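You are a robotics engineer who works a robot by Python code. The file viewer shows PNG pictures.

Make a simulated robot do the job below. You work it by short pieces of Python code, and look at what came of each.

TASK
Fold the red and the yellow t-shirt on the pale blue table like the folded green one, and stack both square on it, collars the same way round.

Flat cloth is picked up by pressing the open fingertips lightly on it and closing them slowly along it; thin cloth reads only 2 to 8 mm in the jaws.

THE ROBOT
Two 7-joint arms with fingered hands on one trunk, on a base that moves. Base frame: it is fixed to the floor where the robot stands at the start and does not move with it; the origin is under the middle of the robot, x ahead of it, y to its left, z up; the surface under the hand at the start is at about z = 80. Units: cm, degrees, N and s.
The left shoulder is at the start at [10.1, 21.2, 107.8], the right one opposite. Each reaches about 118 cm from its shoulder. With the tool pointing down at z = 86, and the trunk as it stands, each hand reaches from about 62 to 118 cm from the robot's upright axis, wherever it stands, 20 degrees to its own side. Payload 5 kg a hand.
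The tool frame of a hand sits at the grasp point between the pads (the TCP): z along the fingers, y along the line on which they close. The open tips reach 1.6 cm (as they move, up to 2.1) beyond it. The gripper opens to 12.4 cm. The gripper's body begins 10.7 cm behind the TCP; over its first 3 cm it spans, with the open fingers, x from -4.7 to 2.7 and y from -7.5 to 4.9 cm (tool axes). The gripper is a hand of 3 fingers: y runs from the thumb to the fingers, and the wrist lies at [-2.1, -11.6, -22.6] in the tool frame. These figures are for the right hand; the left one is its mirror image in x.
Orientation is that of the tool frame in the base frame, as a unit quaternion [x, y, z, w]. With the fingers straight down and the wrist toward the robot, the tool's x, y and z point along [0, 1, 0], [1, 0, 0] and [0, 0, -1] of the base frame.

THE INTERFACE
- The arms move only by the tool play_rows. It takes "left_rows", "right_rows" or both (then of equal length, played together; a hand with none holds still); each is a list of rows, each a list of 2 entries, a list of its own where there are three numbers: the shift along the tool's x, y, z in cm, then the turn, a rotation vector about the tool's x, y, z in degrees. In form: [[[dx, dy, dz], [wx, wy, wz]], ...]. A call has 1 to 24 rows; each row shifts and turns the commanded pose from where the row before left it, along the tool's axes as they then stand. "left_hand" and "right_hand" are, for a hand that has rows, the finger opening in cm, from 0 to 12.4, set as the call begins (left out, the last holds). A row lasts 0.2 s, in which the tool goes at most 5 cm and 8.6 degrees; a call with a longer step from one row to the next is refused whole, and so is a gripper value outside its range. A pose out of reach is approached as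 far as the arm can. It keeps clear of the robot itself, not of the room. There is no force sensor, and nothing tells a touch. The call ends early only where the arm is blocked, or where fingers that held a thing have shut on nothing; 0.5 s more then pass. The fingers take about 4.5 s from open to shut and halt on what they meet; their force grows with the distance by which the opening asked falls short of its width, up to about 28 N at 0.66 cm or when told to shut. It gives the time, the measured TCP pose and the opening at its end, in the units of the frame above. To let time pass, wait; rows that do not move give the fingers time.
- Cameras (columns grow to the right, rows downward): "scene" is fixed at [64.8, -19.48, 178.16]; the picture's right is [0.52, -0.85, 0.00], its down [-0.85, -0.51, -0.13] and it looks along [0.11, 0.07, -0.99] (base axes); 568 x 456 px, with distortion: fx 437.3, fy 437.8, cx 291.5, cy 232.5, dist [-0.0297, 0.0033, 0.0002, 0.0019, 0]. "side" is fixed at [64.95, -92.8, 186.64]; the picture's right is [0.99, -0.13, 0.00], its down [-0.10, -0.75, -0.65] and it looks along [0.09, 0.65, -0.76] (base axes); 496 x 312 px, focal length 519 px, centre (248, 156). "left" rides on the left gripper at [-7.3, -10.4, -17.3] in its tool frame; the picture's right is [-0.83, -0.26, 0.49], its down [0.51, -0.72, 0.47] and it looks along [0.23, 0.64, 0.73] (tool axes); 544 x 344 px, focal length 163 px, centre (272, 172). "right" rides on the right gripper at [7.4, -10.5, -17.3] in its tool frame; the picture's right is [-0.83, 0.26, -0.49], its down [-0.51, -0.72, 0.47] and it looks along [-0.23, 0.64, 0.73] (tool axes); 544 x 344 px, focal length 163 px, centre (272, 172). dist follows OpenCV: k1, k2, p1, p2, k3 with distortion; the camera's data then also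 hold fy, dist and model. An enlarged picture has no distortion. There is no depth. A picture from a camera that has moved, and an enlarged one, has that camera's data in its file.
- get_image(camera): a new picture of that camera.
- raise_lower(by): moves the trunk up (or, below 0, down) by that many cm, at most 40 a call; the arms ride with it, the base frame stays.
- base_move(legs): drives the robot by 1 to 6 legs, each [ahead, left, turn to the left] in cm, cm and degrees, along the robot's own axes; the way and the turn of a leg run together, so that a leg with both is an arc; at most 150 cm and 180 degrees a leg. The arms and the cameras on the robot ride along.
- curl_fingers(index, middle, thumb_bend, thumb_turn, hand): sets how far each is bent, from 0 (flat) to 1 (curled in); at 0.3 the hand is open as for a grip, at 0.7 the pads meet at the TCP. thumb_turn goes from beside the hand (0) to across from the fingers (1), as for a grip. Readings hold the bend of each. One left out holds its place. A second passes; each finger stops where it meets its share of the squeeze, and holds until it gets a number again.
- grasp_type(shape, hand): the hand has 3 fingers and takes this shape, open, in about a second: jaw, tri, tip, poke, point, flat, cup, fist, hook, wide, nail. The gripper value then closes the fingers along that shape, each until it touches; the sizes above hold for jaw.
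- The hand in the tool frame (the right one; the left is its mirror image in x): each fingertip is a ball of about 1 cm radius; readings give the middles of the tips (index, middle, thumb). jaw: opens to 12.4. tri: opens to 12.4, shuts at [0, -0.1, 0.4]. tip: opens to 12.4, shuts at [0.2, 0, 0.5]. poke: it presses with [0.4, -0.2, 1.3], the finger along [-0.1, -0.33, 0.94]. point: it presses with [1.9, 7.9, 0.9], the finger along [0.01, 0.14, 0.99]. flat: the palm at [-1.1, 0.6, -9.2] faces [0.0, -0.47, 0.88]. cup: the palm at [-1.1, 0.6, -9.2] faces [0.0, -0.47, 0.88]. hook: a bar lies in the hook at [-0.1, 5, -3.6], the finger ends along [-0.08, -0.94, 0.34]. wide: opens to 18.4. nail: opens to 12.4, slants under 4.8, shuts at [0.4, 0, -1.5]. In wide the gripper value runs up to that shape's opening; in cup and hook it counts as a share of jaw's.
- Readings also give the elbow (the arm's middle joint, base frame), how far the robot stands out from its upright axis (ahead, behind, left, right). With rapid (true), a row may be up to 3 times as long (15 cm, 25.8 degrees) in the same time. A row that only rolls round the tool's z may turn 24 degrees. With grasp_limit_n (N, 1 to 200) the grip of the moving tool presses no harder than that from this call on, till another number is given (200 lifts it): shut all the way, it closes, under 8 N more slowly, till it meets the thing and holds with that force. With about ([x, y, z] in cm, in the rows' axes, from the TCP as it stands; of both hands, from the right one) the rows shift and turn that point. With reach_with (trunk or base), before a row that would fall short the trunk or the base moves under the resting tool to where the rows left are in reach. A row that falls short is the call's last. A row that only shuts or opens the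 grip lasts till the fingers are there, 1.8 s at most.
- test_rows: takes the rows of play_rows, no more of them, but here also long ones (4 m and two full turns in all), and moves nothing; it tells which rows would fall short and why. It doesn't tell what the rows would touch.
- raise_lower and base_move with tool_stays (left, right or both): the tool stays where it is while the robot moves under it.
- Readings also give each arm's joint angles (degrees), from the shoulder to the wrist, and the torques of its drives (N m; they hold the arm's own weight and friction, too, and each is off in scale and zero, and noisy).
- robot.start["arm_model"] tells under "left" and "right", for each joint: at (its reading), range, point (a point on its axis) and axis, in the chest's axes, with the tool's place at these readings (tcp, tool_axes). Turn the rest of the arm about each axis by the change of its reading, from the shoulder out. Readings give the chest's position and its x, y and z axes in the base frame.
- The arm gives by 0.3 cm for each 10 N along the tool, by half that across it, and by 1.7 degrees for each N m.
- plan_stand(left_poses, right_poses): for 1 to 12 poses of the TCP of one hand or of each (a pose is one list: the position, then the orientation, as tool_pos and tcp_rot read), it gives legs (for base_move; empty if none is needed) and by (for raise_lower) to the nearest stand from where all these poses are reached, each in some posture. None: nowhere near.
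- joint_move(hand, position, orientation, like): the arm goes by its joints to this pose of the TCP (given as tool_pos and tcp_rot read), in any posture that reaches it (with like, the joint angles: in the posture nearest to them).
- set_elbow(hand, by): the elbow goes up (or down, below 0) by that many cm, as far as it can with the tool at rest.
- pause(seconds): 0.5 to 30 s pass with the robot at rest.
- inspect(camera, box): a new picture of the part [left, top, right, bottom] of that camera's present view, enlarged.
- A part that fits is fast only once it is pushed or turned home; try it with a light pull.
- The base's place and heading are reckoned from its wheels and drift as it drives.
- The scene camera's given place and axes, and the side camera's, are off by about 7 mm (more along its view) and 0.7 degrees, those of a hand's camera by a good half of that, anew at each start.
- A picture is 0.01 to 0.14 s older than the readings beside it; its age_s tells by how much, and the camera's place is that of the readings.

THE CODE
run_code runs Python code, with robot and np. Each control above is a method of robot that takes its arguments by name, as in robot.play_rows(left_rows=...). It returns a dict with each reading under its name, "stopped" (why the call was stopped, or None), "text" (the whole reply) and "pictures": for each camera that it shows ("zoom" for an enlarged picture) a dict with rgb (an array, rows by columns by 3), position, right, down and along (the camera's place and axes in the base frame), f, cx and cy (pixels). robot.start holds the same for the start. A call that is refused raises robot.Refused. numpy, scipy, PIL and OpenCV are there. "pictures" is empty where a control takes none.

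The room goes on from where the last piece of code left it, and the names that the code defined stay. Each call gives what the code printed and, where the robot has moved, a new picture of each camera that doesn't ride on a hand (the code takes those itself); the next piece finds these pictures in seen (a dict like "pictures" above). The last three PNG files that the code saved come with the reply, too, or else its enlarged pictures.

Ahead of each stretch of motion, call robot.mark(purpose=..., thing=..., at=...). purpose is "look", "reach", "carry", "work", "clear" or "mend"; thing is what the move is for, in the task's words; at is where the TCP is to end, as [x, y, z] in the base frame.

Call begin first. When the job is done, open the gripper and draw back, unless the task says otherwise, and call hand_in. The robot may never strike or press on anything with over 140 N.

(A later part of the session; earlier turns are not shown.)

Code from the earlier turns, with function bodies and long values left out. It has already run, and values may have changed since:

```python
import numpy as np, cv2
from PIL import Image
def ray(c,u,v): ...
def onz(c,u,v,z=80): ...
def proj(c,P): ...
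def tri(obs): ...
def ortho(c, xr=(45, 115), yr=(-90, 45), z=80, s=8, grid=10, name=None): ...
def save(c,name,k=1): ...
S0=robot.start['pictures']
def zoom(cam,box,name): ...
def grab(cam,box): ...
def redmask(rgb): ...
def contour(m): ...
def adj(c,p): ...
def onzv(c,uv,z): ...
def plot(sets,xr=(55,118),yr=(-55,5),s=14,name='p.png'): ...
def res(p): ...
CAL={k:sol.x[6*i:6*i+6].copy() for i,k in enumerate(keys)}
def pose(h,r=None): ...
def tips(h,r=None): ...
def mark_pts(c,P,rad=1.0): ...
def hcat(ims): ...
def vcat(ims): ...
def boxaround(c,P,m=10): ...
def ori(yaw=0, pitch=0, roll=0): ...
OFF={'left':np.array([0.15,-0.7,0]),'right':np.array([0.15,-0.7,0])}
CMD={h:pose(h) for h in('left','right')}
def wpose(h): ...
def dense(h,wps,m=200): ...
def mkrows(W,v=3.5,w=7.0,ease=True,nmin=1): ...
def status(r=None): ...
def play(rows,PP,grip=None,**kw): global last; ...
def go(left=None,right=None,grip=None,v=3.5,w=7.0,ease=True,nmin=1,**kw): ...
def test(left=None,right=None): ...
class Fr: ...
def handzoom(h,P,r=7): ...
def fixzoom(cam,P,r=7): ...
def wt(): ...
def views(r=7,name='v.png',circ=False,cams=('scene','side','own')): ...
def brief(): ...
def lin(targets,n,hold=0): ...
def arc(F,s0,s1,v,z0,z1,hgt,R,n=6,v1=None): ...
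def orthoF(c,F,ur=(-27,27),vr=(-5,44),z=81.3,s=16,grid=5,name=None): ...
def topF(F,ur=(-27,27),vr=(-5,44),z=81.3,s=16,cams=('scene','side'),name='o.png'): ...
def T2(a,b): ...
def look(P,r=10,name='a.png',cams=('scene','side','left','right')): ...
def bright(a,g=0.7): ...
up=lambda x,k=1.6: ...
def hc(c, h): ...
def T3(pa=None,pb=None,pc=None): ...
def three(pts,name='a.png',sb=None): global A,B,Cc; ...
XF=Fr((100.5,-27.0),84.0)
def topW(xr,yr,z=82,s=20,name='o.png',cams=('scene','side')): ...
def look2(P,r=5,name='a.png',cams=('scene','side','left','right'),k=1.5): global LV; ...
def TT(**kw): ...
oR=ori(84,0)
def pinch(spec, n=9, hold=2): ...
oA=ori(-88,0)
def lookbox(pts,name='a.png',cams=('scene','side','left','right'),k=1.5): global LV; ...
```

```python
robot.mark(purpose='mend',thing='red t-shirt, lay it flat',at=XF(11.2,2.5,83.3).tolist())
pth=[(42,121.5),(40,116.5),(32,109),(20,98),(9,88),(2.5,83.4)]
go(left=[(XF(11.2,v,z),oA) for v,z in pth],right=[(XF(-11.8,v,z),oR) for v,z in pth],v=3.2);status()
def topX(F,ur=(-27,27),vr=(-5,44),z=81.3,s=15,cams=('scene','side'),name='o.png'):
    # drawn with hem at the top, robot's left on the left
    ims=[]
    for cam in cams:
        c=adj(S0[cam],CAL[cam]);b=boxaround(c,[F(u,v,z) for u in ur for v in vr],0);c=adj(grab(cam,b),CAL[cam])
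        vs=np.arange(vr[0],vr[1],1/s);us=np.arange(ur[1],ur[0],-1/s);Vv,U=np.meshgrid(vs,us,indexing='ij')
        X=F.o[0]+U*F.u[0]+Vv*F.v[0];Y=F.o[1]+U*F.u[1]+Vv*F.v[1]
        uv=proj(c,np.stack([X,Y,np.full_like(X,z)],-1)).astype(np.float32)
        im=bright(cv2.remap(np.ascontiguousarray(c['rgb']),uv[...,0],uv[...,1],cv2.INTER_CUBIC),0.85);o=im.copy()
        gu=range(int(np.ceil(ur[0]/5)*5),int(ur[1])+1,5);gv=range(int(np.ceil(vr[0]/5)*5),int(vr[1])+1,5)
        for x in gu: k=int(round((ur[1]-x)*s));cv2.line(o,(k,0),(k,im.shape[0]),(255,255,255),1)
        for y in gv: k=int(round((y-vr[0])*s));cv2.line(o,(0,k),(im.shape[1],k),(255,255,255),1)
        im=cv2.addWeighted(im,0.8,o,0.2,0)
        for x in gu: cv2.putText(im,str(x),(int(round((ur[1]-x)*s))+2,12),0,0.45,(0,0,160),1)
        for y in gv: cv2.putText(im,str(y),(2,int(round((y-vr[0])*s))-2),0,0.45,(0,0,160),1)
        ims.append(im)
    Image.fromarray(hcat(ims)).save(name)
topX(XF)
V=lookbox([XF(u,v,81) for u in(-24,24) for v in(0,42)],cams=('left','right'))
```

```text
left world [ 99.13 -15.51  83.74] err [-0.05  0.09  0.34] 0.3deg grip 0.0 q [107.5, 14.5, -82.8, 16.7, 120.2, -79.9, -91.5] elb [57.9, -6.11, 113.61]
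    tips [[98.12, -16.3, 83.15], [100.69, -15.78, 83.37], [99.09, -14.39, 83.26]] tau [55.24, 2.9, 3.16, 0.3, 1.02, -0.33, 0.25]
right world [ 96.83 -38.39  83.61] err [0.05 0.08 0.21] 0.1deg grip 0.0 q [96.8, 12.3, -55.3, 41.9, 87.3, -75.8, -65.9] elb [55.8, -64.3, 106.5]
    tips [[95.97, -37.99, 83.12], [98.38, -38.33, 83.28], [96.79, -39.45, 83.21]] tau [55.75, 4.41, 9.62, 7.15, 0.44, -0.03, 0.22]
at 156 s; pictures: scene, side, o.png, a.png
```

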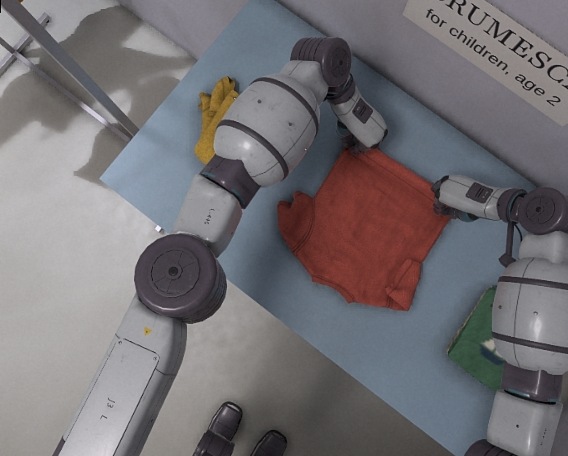

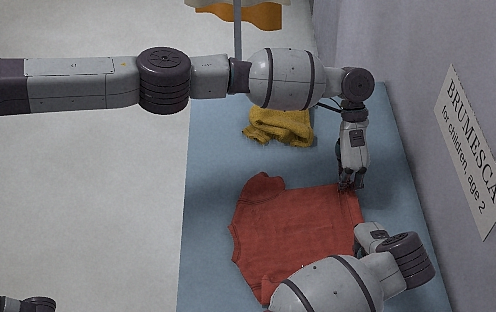

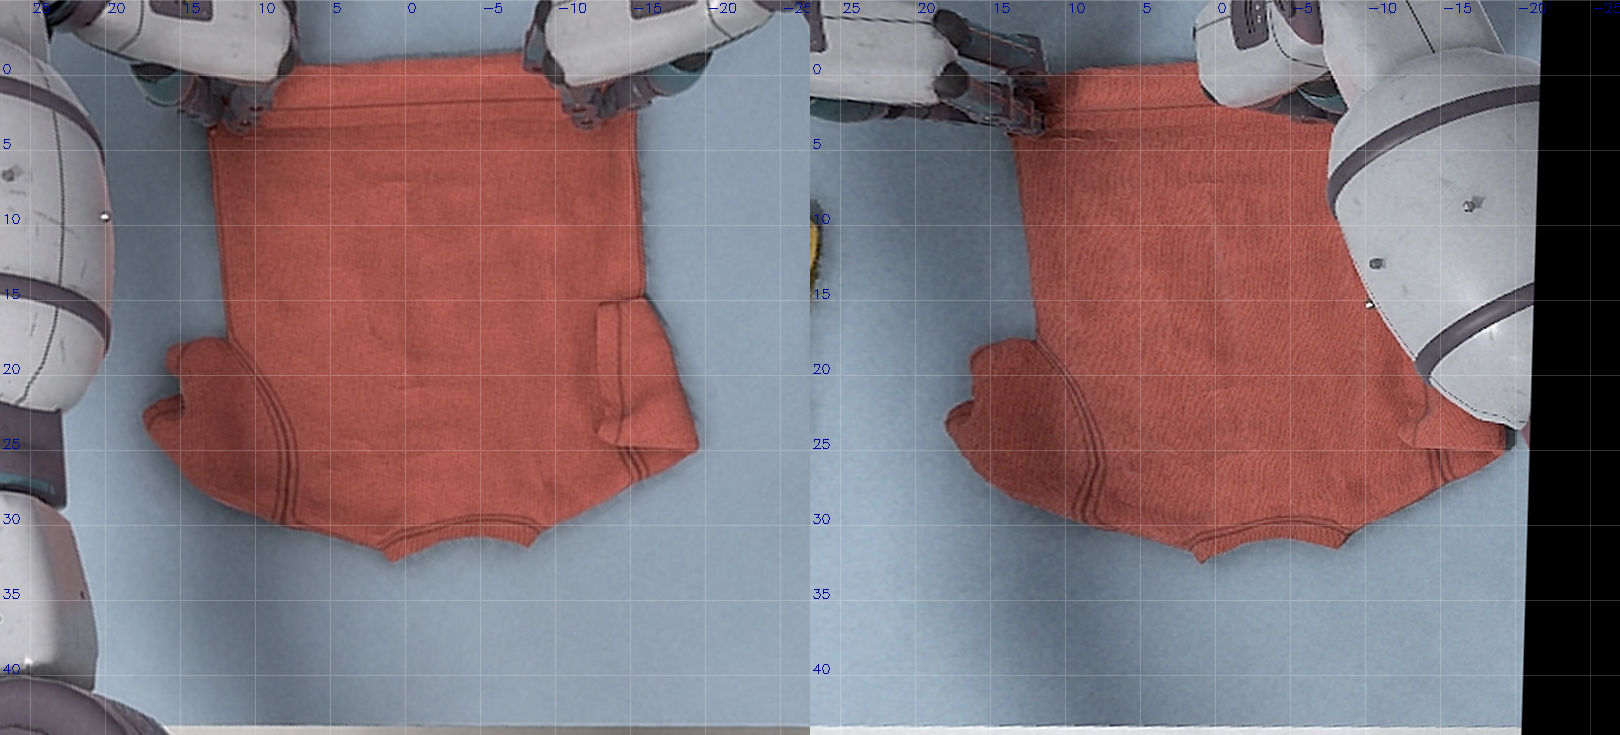

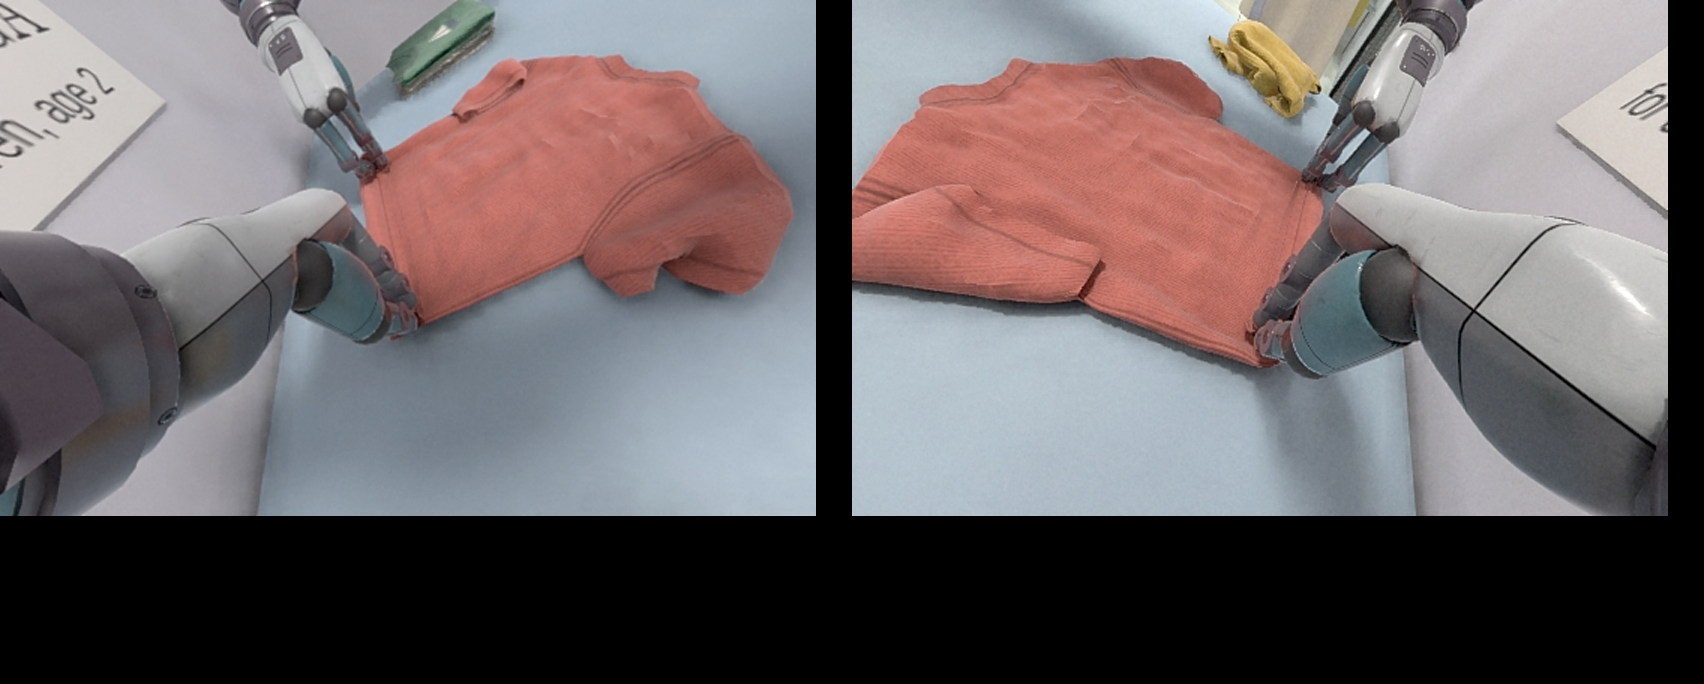

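```python
cs0=adj(S0['scene'],CAL['scene']);cd0=adj(S0['side'],CAL['side'])
for p in[(255,0),(400,95),(568,205)]: print(np.round(onz(cs0,*p,80.6),1))
for p in[(385,83),(451,311)]: print(np.round(onz(cd0,*p,80.6),1))
print('sign',tri([(cs0,403,15),(cd0,433,109)]))
o1=ori(-70);o2=ori(66)
test(left=[(XF(11.2,-1,85.5),ori(-78)),(XF(11.2,-4.5,83.3),o1)],right=[(XF(-11.8,-1,85.5),ori(74)),(XF(-11.8,-4.5,83.3),o2)]);
```

```text
[119.3  23.8  80.6]
[116.2 -18.2  80.6]
[113.4 -63.9  80.6]
[122.5  24.1  80.6]
[113.9 -50.1  80.6]
sign (array([118.29242179, -11.35077817, 103.27645533]), [array([ 0.2, -0.4]), array([-0.3,  0.2])])
left hand would fall short: row 1, 2 (row 1: the arm is stretched; short by 3.0 cm and 7.0 degrees; the last pose is in reach with the trunk moved by -15.0 cm; with reach_with the robot looks for a place from which the rows are in reach)
left fingertips at the last pose, as now bent (base frame): [[106.3, -17.9, 83.0], [108.5, -16.7, 83.2], [106.6, -15.9, 83.1]]
right fingertips at the last pose, as now bent (base frame): [[103.3, -39.2, 83.0], [105.5, -40.2, 83.1], [103.6, -40.8, 83.1]]
at 156 s; pictures: scene, side
```

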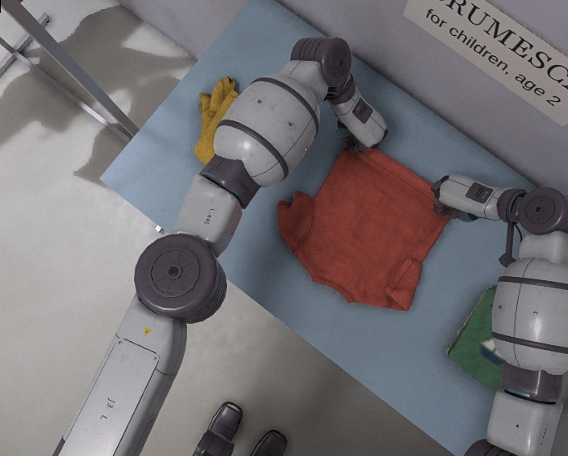

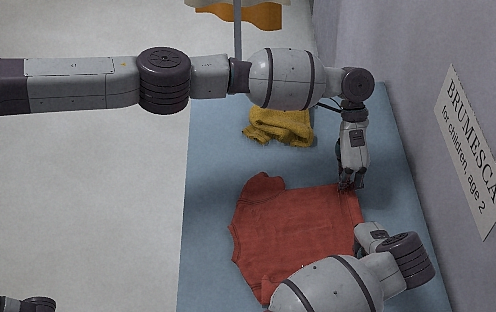

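```python
robot.mark(purpose='mend',thing='red t-shirt, lay the hem flat',at=XF(11.2,-4.5,83.3).tolist())
last=robot.base_move(legs=[[8,0,0]],tool_stays='both');print(last['stopped'],last['robot x, y, heading'],last['chest position']);status()
for h in CMD: CMD[h]=(pose(h)[0]-[0,0,0.15],CMD[h][1])
o1=ori(-80);o2=ori(76)
go(left=[(XF(11.3,0,85.6),ori(-85)),(XF(11.5,-3,85.2),ori(-82)),(XF(11.6,-4.8,83.6),o1)],right=[(XF(-11.6,0,85.6),ori(81)),(XF(-11.4,-3,85.2),ori(78)),(XF(-11.3,-4.8,83.5),o2)],v=1.5);status()
topX(XF,vr=(-12,36))
views(r=7,cams=('side','own','other'),circ=True)
```

```text
None [11.63, -35.52, -0.2] [17.32, -35.43, 123.05]
left world [ 99.01 -15.46  83.63] err [-0.17  0.14  0.23] 0.5deg grip 0.0 q [106.5, 34.4, -87.4, 57.0, 119.5, -67.5, -74.4] elb [60.1, 9.39, 113.51]
    tips [[98.0, -16.25, 83.04], [100.57, -15.73, 83.26], [98.97, -14.34, 83.16]] tau [49.64, 4.07, 12.78, 0.07, 1.2, -0.24, 0.24]
right world [ 96.66 -38.41  83.58] err [-0.12  0.06  0.18] 0.2deg grip 0.0 q [89.9, 22.6, -56.2, 67.2, 85.8, -74.3, -52.2] elb [59.4, -72.6, 102.1]
    tips [[95.8, -38.01, 83.09], [98.21, -38.35, 83.25], [96.62, -39.47, 83.18]] tau [51.51, 6.05, 14.3, 8.06, 0.32, 0.01, 0.23]
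left world [106.41 -15.98  83.79] err [-0.08 -0.01  0.19] 0.2deg grip 0.0 q [106.7, 23.2, -84.0, 35.0, 118.7, -70.1, -76.7] elb [63.9, 0.81, 113.11]
    tips [[105.52, -16.9, 83.2], [107.99, -16.03, 83.42], [106.21, -14.88, 83.31]] tau [53.94, 4.71, 7.77, 0.45, 0.96, -0.06, 0.27]
right world [104.14 -38.73  83.68] err [0.05 0.01 0.18] 0.3deg grip 0.0 q [94.2, 15.8, -54.8, 50.6, 83.5, -71.6, -54.2] elb [62.3, -67.32, 104.69]
    tips [[103.34, -38.21, 83.19], [105.73, -38.78, 83.31], [103.95, -39.77, 83.28]] tau [54.71, 4.78, 11.59, 7.54, 0.34, 0.16, 0.17]
at 161 s; pictures: scene, side, o.png, v.png
```

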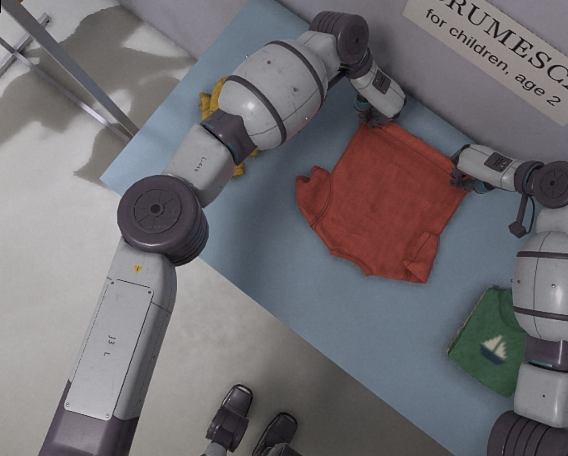

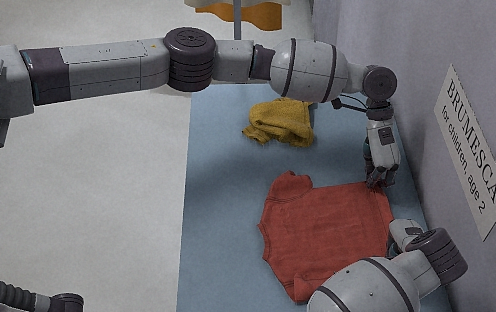

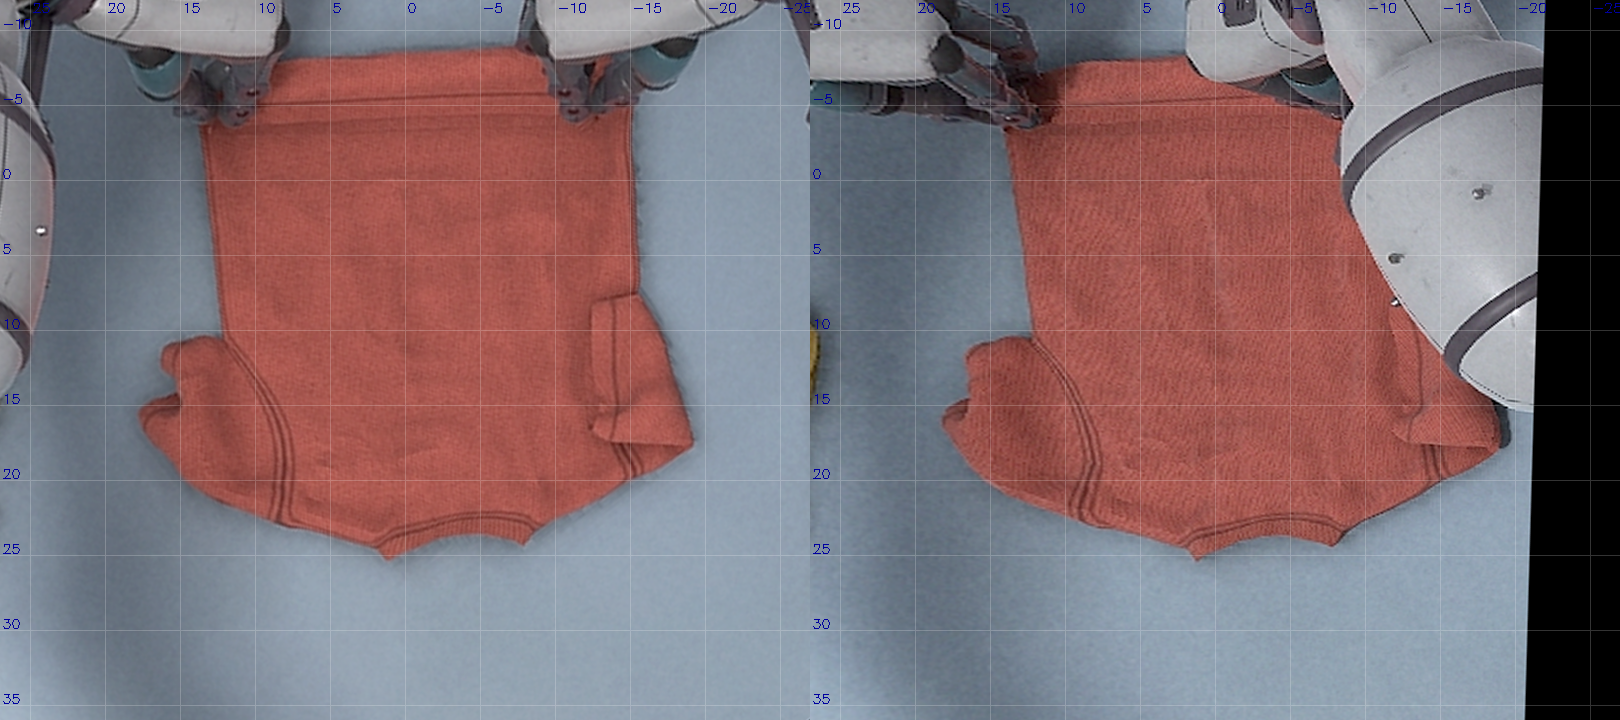

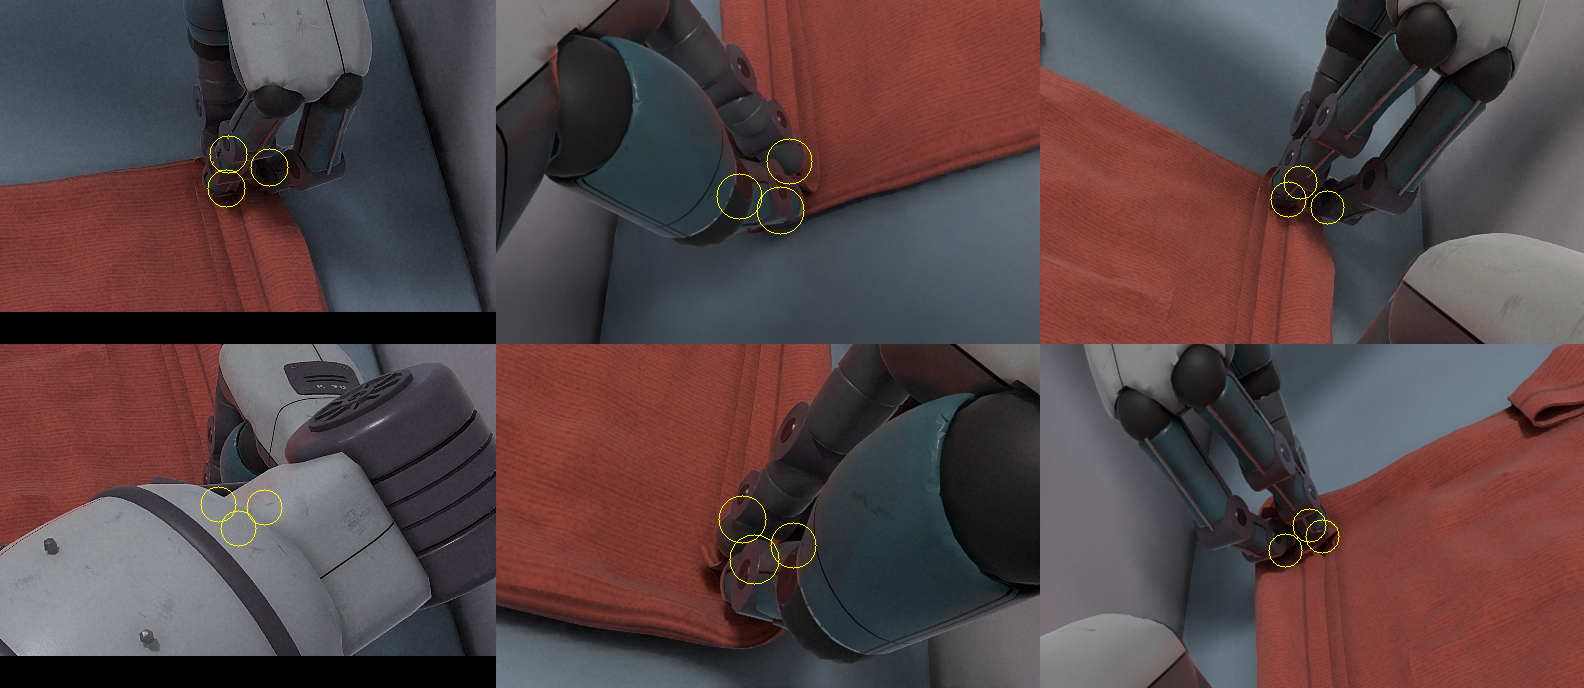

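```python
robot.mark(purpose='clear',thing='red t-shirt',at=XF(8,19,88).tolist())
play(*lin({'left':(XF(12.6,-4.8,84.6),o1),'right':(XF(-12.3,-4.8,84.6),o2)},7),grip={'left':4.6,'right':4.6})
robot.mark(purpose='reach',thing='red t-shirt, shoulders',at=XF(8,21,86).tolist())
go(left=[(XF(12.6,-3.5,88.5),ori(-74)),(XF(10.5,10,91),ori(-40)),(XF(8,20.6,86.5),ori(-16,1))],right=[(XF(-12.3,-3.5,88.5),ori(70)),(XF(-14,9,91),ori(36)),(XF(-14.8,18.3,86.5),ori(6,1))],v=3.2);status()
topX(XF,vr=(-17,32))
views(r=7,cams=('side','own','other'),circ=True)
```

```text
left world [ 80.85 -16.97  86.65] err [ 0.   -0.08  0.15] 0.2deg grip 4.52 q [117.3, 57.6, -105.8, 118.8, 46.4, -53.1, 62.7] elb [48.1, 24.0, 120.51]
    tips [[83.8, -18.65, 86.21], [84.43, -16.35, 86.23], [77.58, -16.03, 86.17]] tau [35.78, 0.64, 14.97, 0.67, -0.58, 0.54, 0.25]
right world [ 80.72 -39.81  86.73] err [-0.03 -0.    0.23] 0.4deg grip 4.48 q [78.5, 35.8, -59.7, 118.3, 29.6, -88.3, 58.6] elb [50.9, -82.4, 97.31]
    tips [[83.98, -38.7, 86.35], [84.16, -40.99, 86.3], [77.49, -40.15, 86.3]] tau [38.28, 6.88, 14.69, 6.16, -1.34, 0.28, 0.15]
at 166 s; pictures: scene, side, o.png, v.png
```

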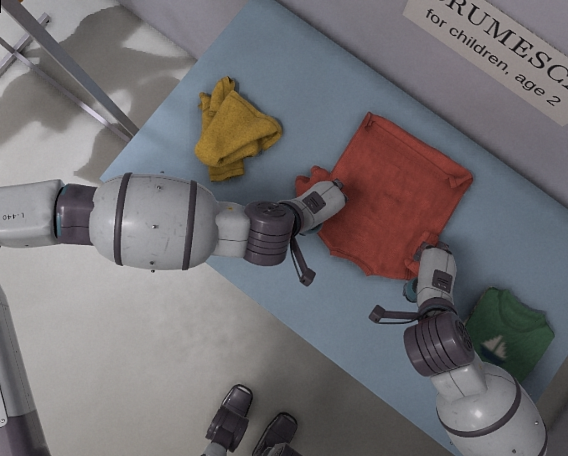

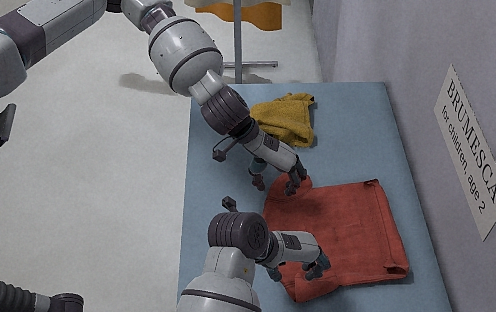

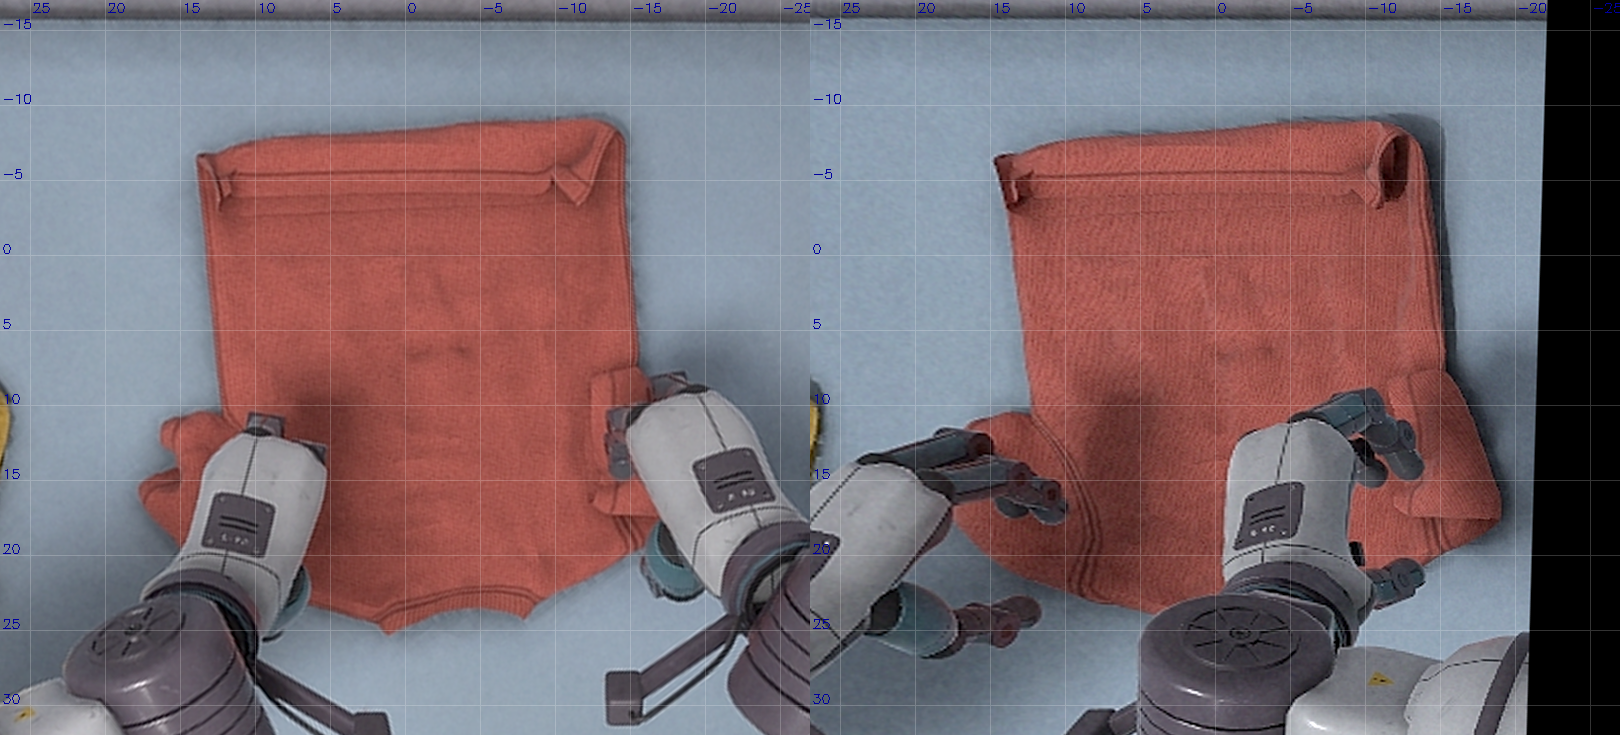

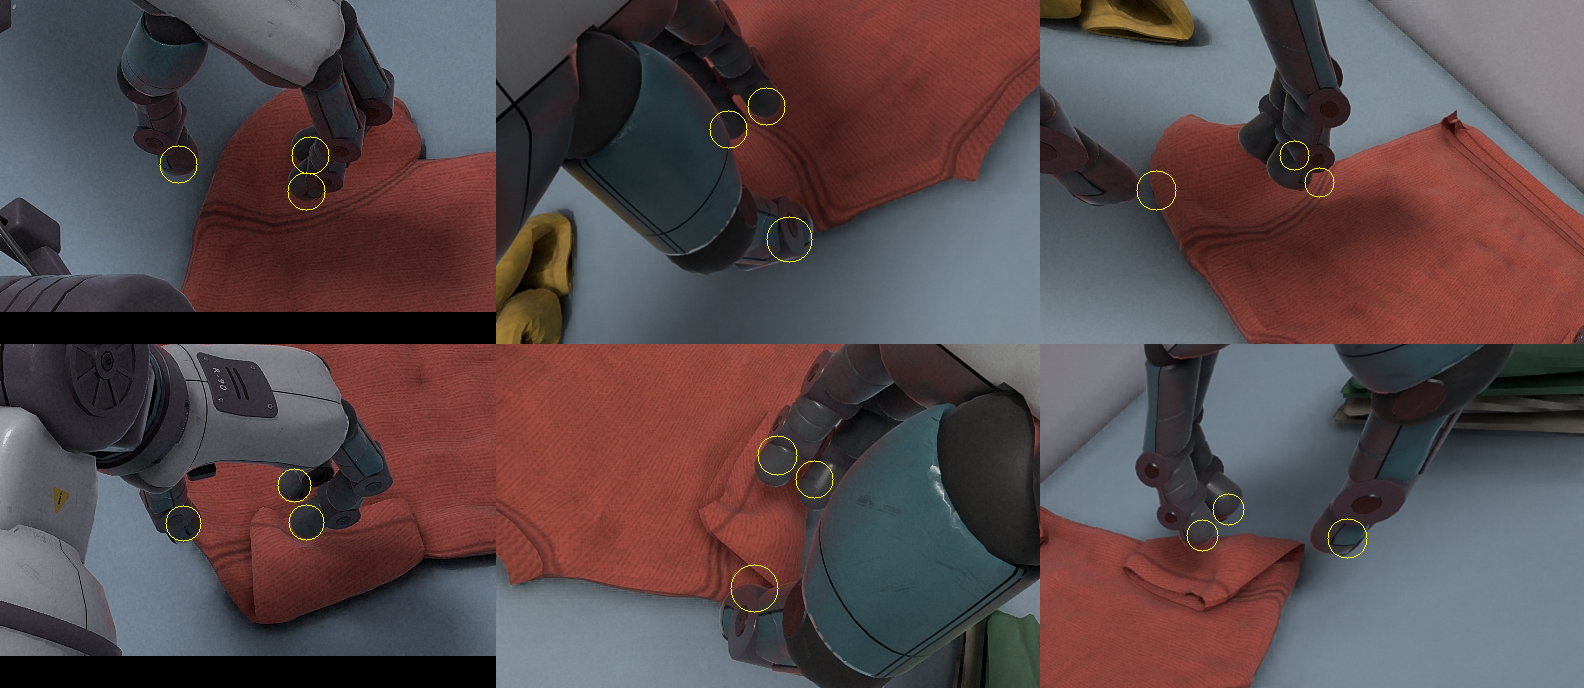

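```python
robot.mark(purpose='mend',thing='red t-shirt, right sleeve',at=XF(-23,17,83).tolist())
ob=ori(14,0)
go(right=[(XF(-10.8,16.5,85.2),ob),(XF(-10.6,16.5,82.9),ob)],v=1.6)
go(right=[(XF(-16,16.3,83.0),ob),(XF(-24,16.5,83.0),ob)],v=1.4)
robot.mark(purpose='reach',thing='red t-shirt, shoulders',at=XF(-15,18,85).tolist())
go(right=[(XF(-24,16.8,85.5),ob),(XF(-19,17.6,86.5),ori(12,1)),(XF(-15.3,18,85.5),ori(12,1))],v=2.2)
topX(XF,vr=(-12,32),ur=(-30,24))
views(r=7,cams=('side','own','other'))
```

```text
at 172 s; pictures: scene, side, o.png, v.png
```

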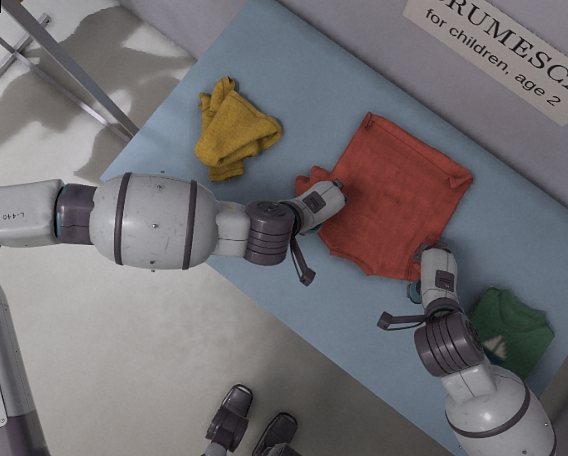

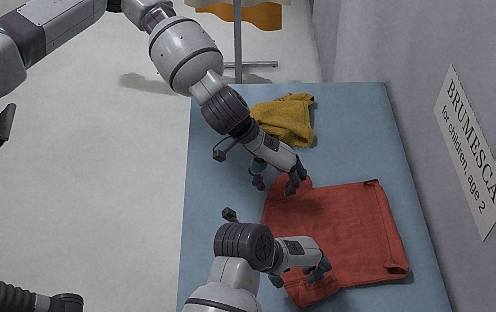

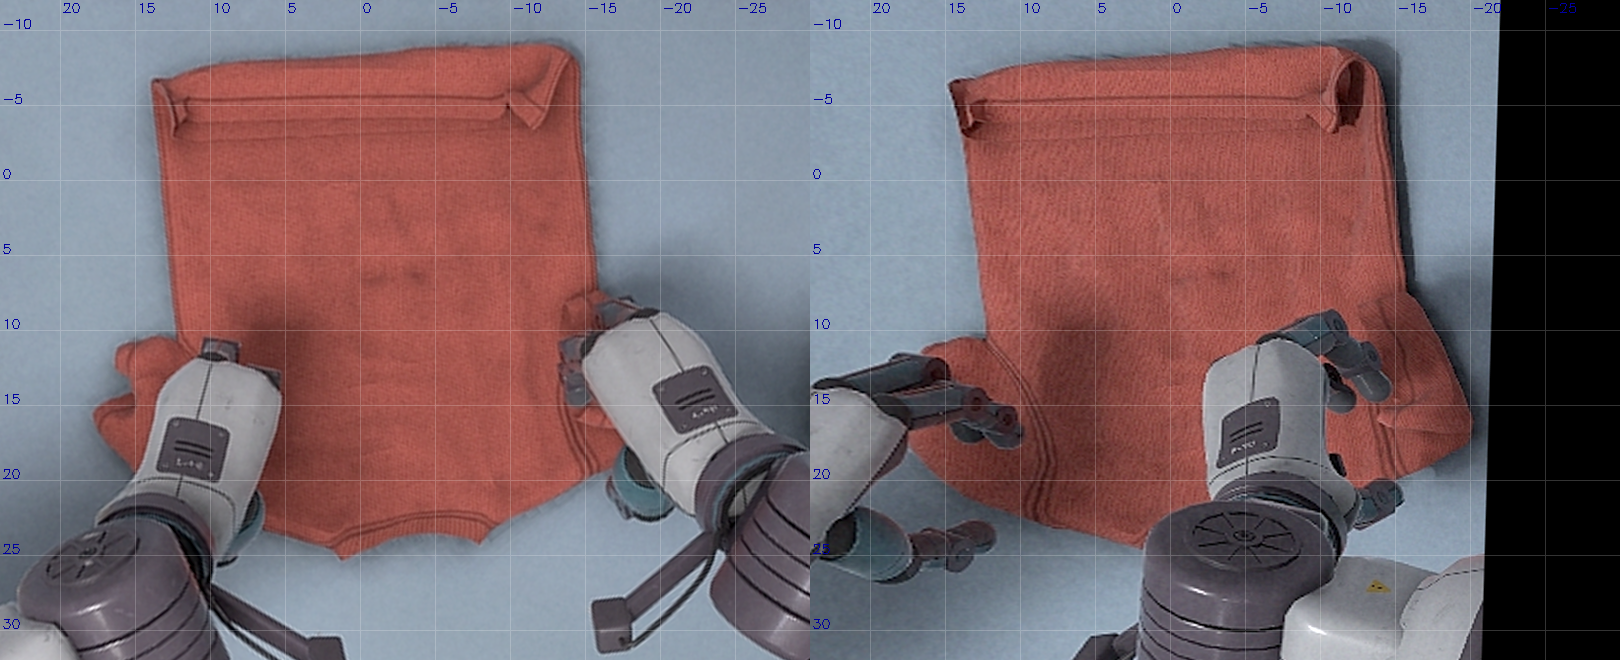

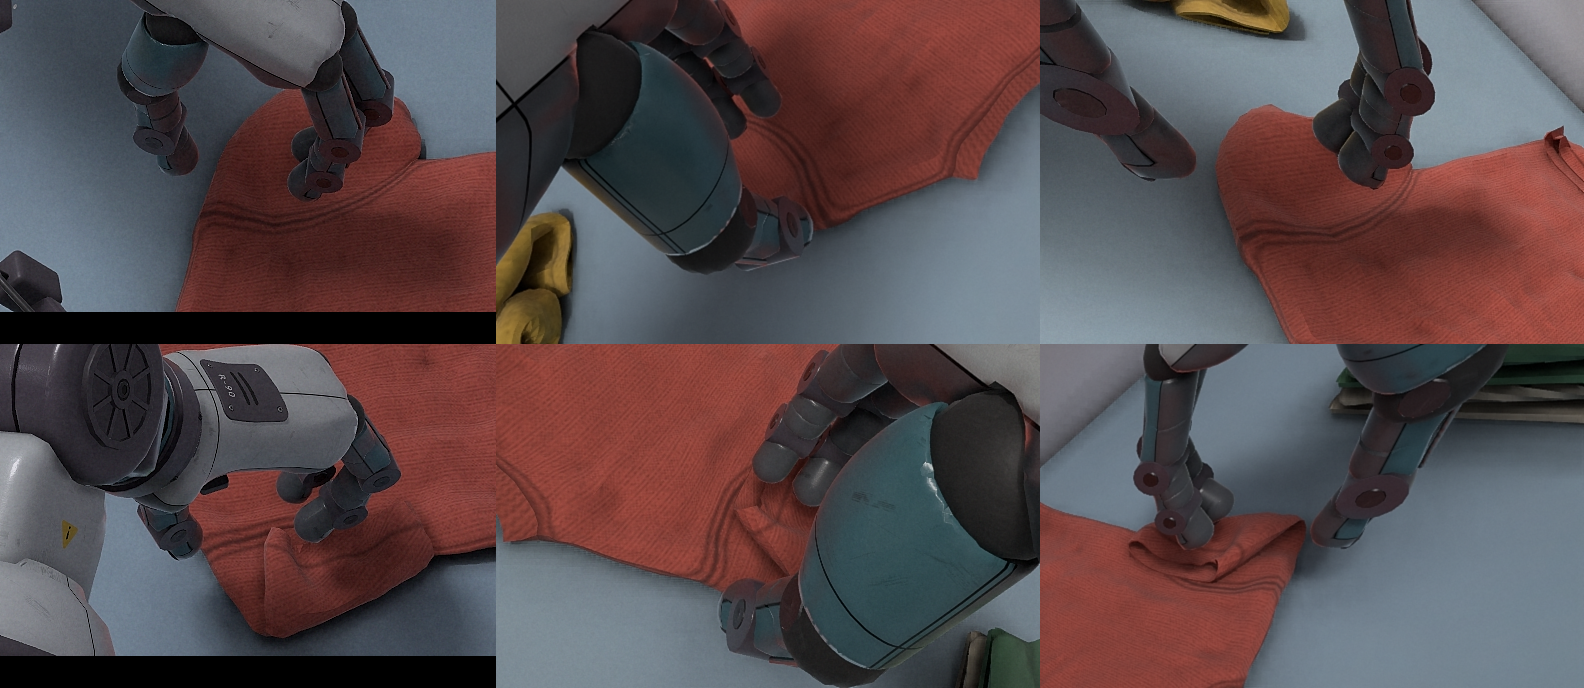

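```python
o1=ori(-20,1);o2=ori(18,1)
go(left=[(XF(5.8,21.3,84.3),o1),(XF(5.7,21.3,82.0),o1)],right=[(XF(-12.5,19.2,84.3),o2),(XF(-12.3,19.3,81.75),o2)],v=1.3);brief()
pinch({'left':(1.7,-0.05),'right':(1.7,-0.05)})
robot.mark(purpose='mend',thing='red t-shirt, hang the hem out',at=XF(8.5,0,117).tolist())
go(left=[(XF(5.4,19.3,85),o1),(XF(5.6,17,90),o1)],right=[(XF(-11.7,17.5,85),o2),(XF(-11.4,15.6,90),o2)],v=2.0);status()
views(r=9,cams=('side','own','other'))
```

```text
l z 82.00 err [ 0.05 -0.06  0.23] rot [-0.1  0.4 -0.5] g 4.56 [[-0.81, 3.29, 0.5], [1.58, 3.26, 0.49], [0.01, -3.41, 0.41]] [33.74, 2.07, 12.77, 1.91, -0.23, 0.23, 0.24]
r z 81.75 err [-0.01  0.06  0.24] rot [ 0.1 -0.2  0. ] g 4.48 [[0.78, 3.35, 0.45], [-1.52, 3.3, 0.49], [-0.02, -3.26, 0.37]] [35.81, 7.81, 14.04, 7.38, -1.27, 0.42, 0.14]
l z 81.95 err [-0.05 -0.15  0.33] rot [-0.2  0.1 -0.5] g 0.0 [[-0.65, 0.81, 0.64], [1.57, 0.44, 0.48], [0.02, -1.13, 0.45]] [32.93, 2.82, 11.67, 1.04, -0.34, -0.17, 0.16]
r z 81.70 err [-0.09  0.06  0.32] rot [ 0.1 -0.1  0. ] g 0.0 [[0.82, 0.66, 0.6], [-1.45, 0.47, 0.37], [-0.02, -1.23, 0.48]] [35.47, 8.24, 13.93, 6.71, -1.07, 0.31, 0.22]
left world [ 84.22 -19.71  90.07] err [ 0.04 -0.06  0.07] 0.5deg grip 0.0 q [120.4, 53.4, -104.6, 114.4, 53.7, -52.3, 56.3] elb [50.91, 21.81, 122.2]
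    tips [[84.7, -20.74, 89.55], [85.19, -18.29, 89.71], [83.17, -19.31, 89.6]] tau [38.24, 0.76, 15.76, 0.5, -0.59, 0.5, 0.27]
right world [ 83.81 -36.65  90.13] err [0.02 0.06 0.13] 0.2deg grip 0.0 q [84.1, 33.5, -60.0, 112.9, 38.3, -82.7, 46.6] elb [53.99, -80.8, 99.99]
    tips [[83.96, -35.51, 89.51], [84.76, -37.98, 89.74], [82.81, -37.05, 89.66]] tau [41.86, 7.16, 16.04, 5.89, -1.14, 0.53, 0.15]
at 178 s; pictures: scene, side, v.png
```

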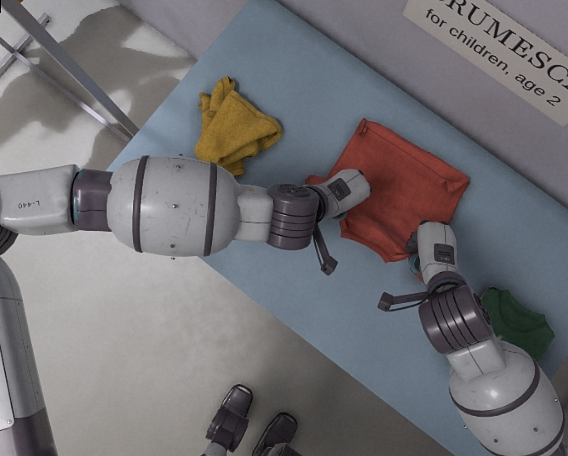

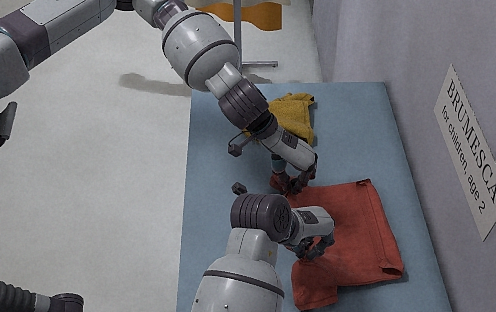

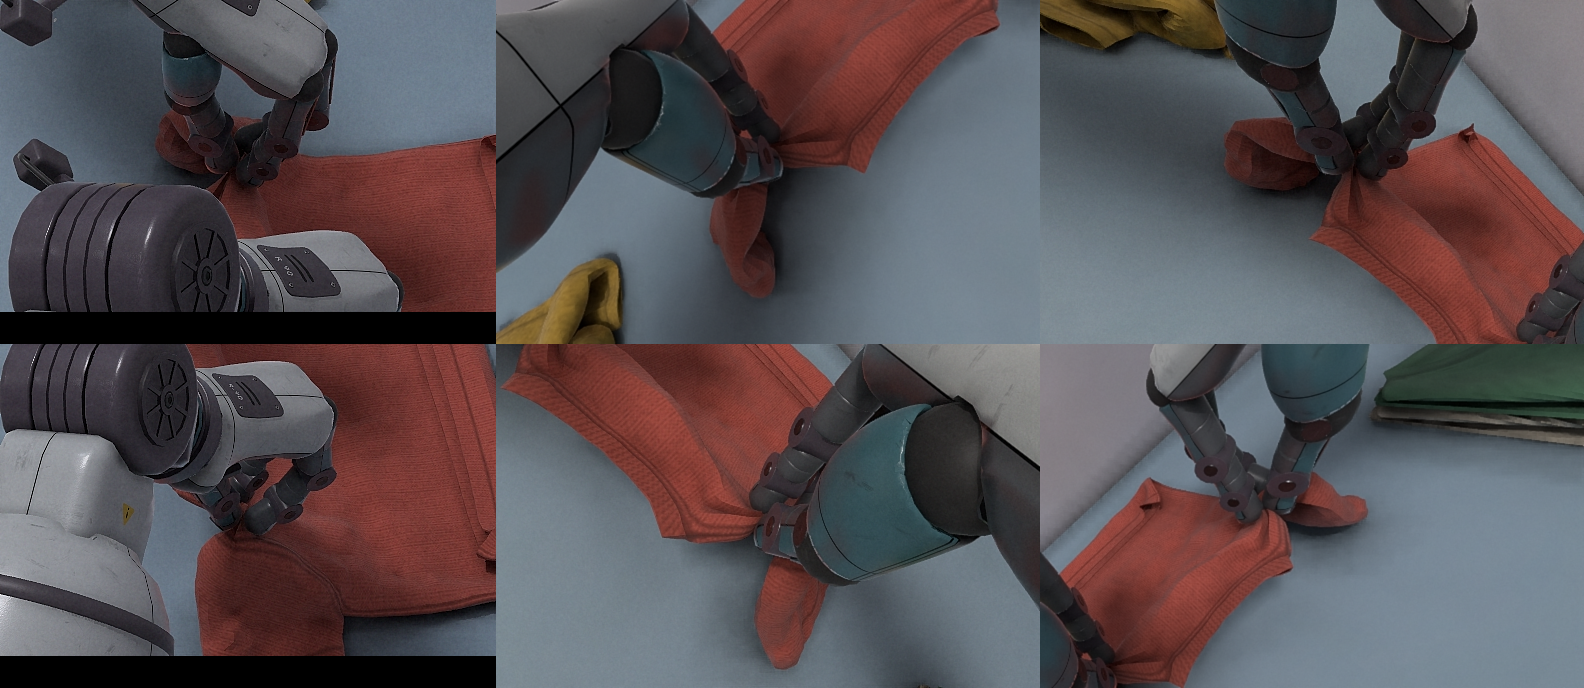

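```python
o1=ori(-25,1);o2=ori(13,1)
go(left=[(XF(7.3,7,103),ori(-23,1)),(XF(8.5,-3,118),o1)],right=[(XF(-9.7,6.4,103),ori(15,1)),(XF(-8.5,-3,118),o2)],v=3.5);status()
V=lookbox([XF(u,v,z) for u in(-20,20) for v in(-10,4) for z in(81,112)])
```

```text
left world [104.26 -19.03 118.16] err [-0.11 -0.17  0.16] 0.4deg grip 0.0 q [134.3, 36.6, -93.6, 73.4, 91.3, -62.4, 14.4] elb [58.6, 11.0, 132.8]
    tips [[104.65, -20.1, 117.64], [105.21, -17.69, 117.76], [103.25, -18.54, 117.69]] tau [48.01, -2.56, 15.39, -3.38, 0.06, 0.93, 0.35]
right world [102.6  -35.7  118.15] err [0.   0.07 0.15] 0.2deg grip 0.0 q [111.3, 17.5, -52.9, 76.7, 50.7, -90.3, 31.8] elb [65.09, -68.81, 118.3]
    tips [[102.85, -34.57, 117.54], [103.44, -37.11, 117.76], [101.57, -36.01, 117.67]] tau [53.15, 3.09, 13.91, 3.77, -1.19, 0.84, 0.15]
at 182 s; pictures: scene, side, a.png
```

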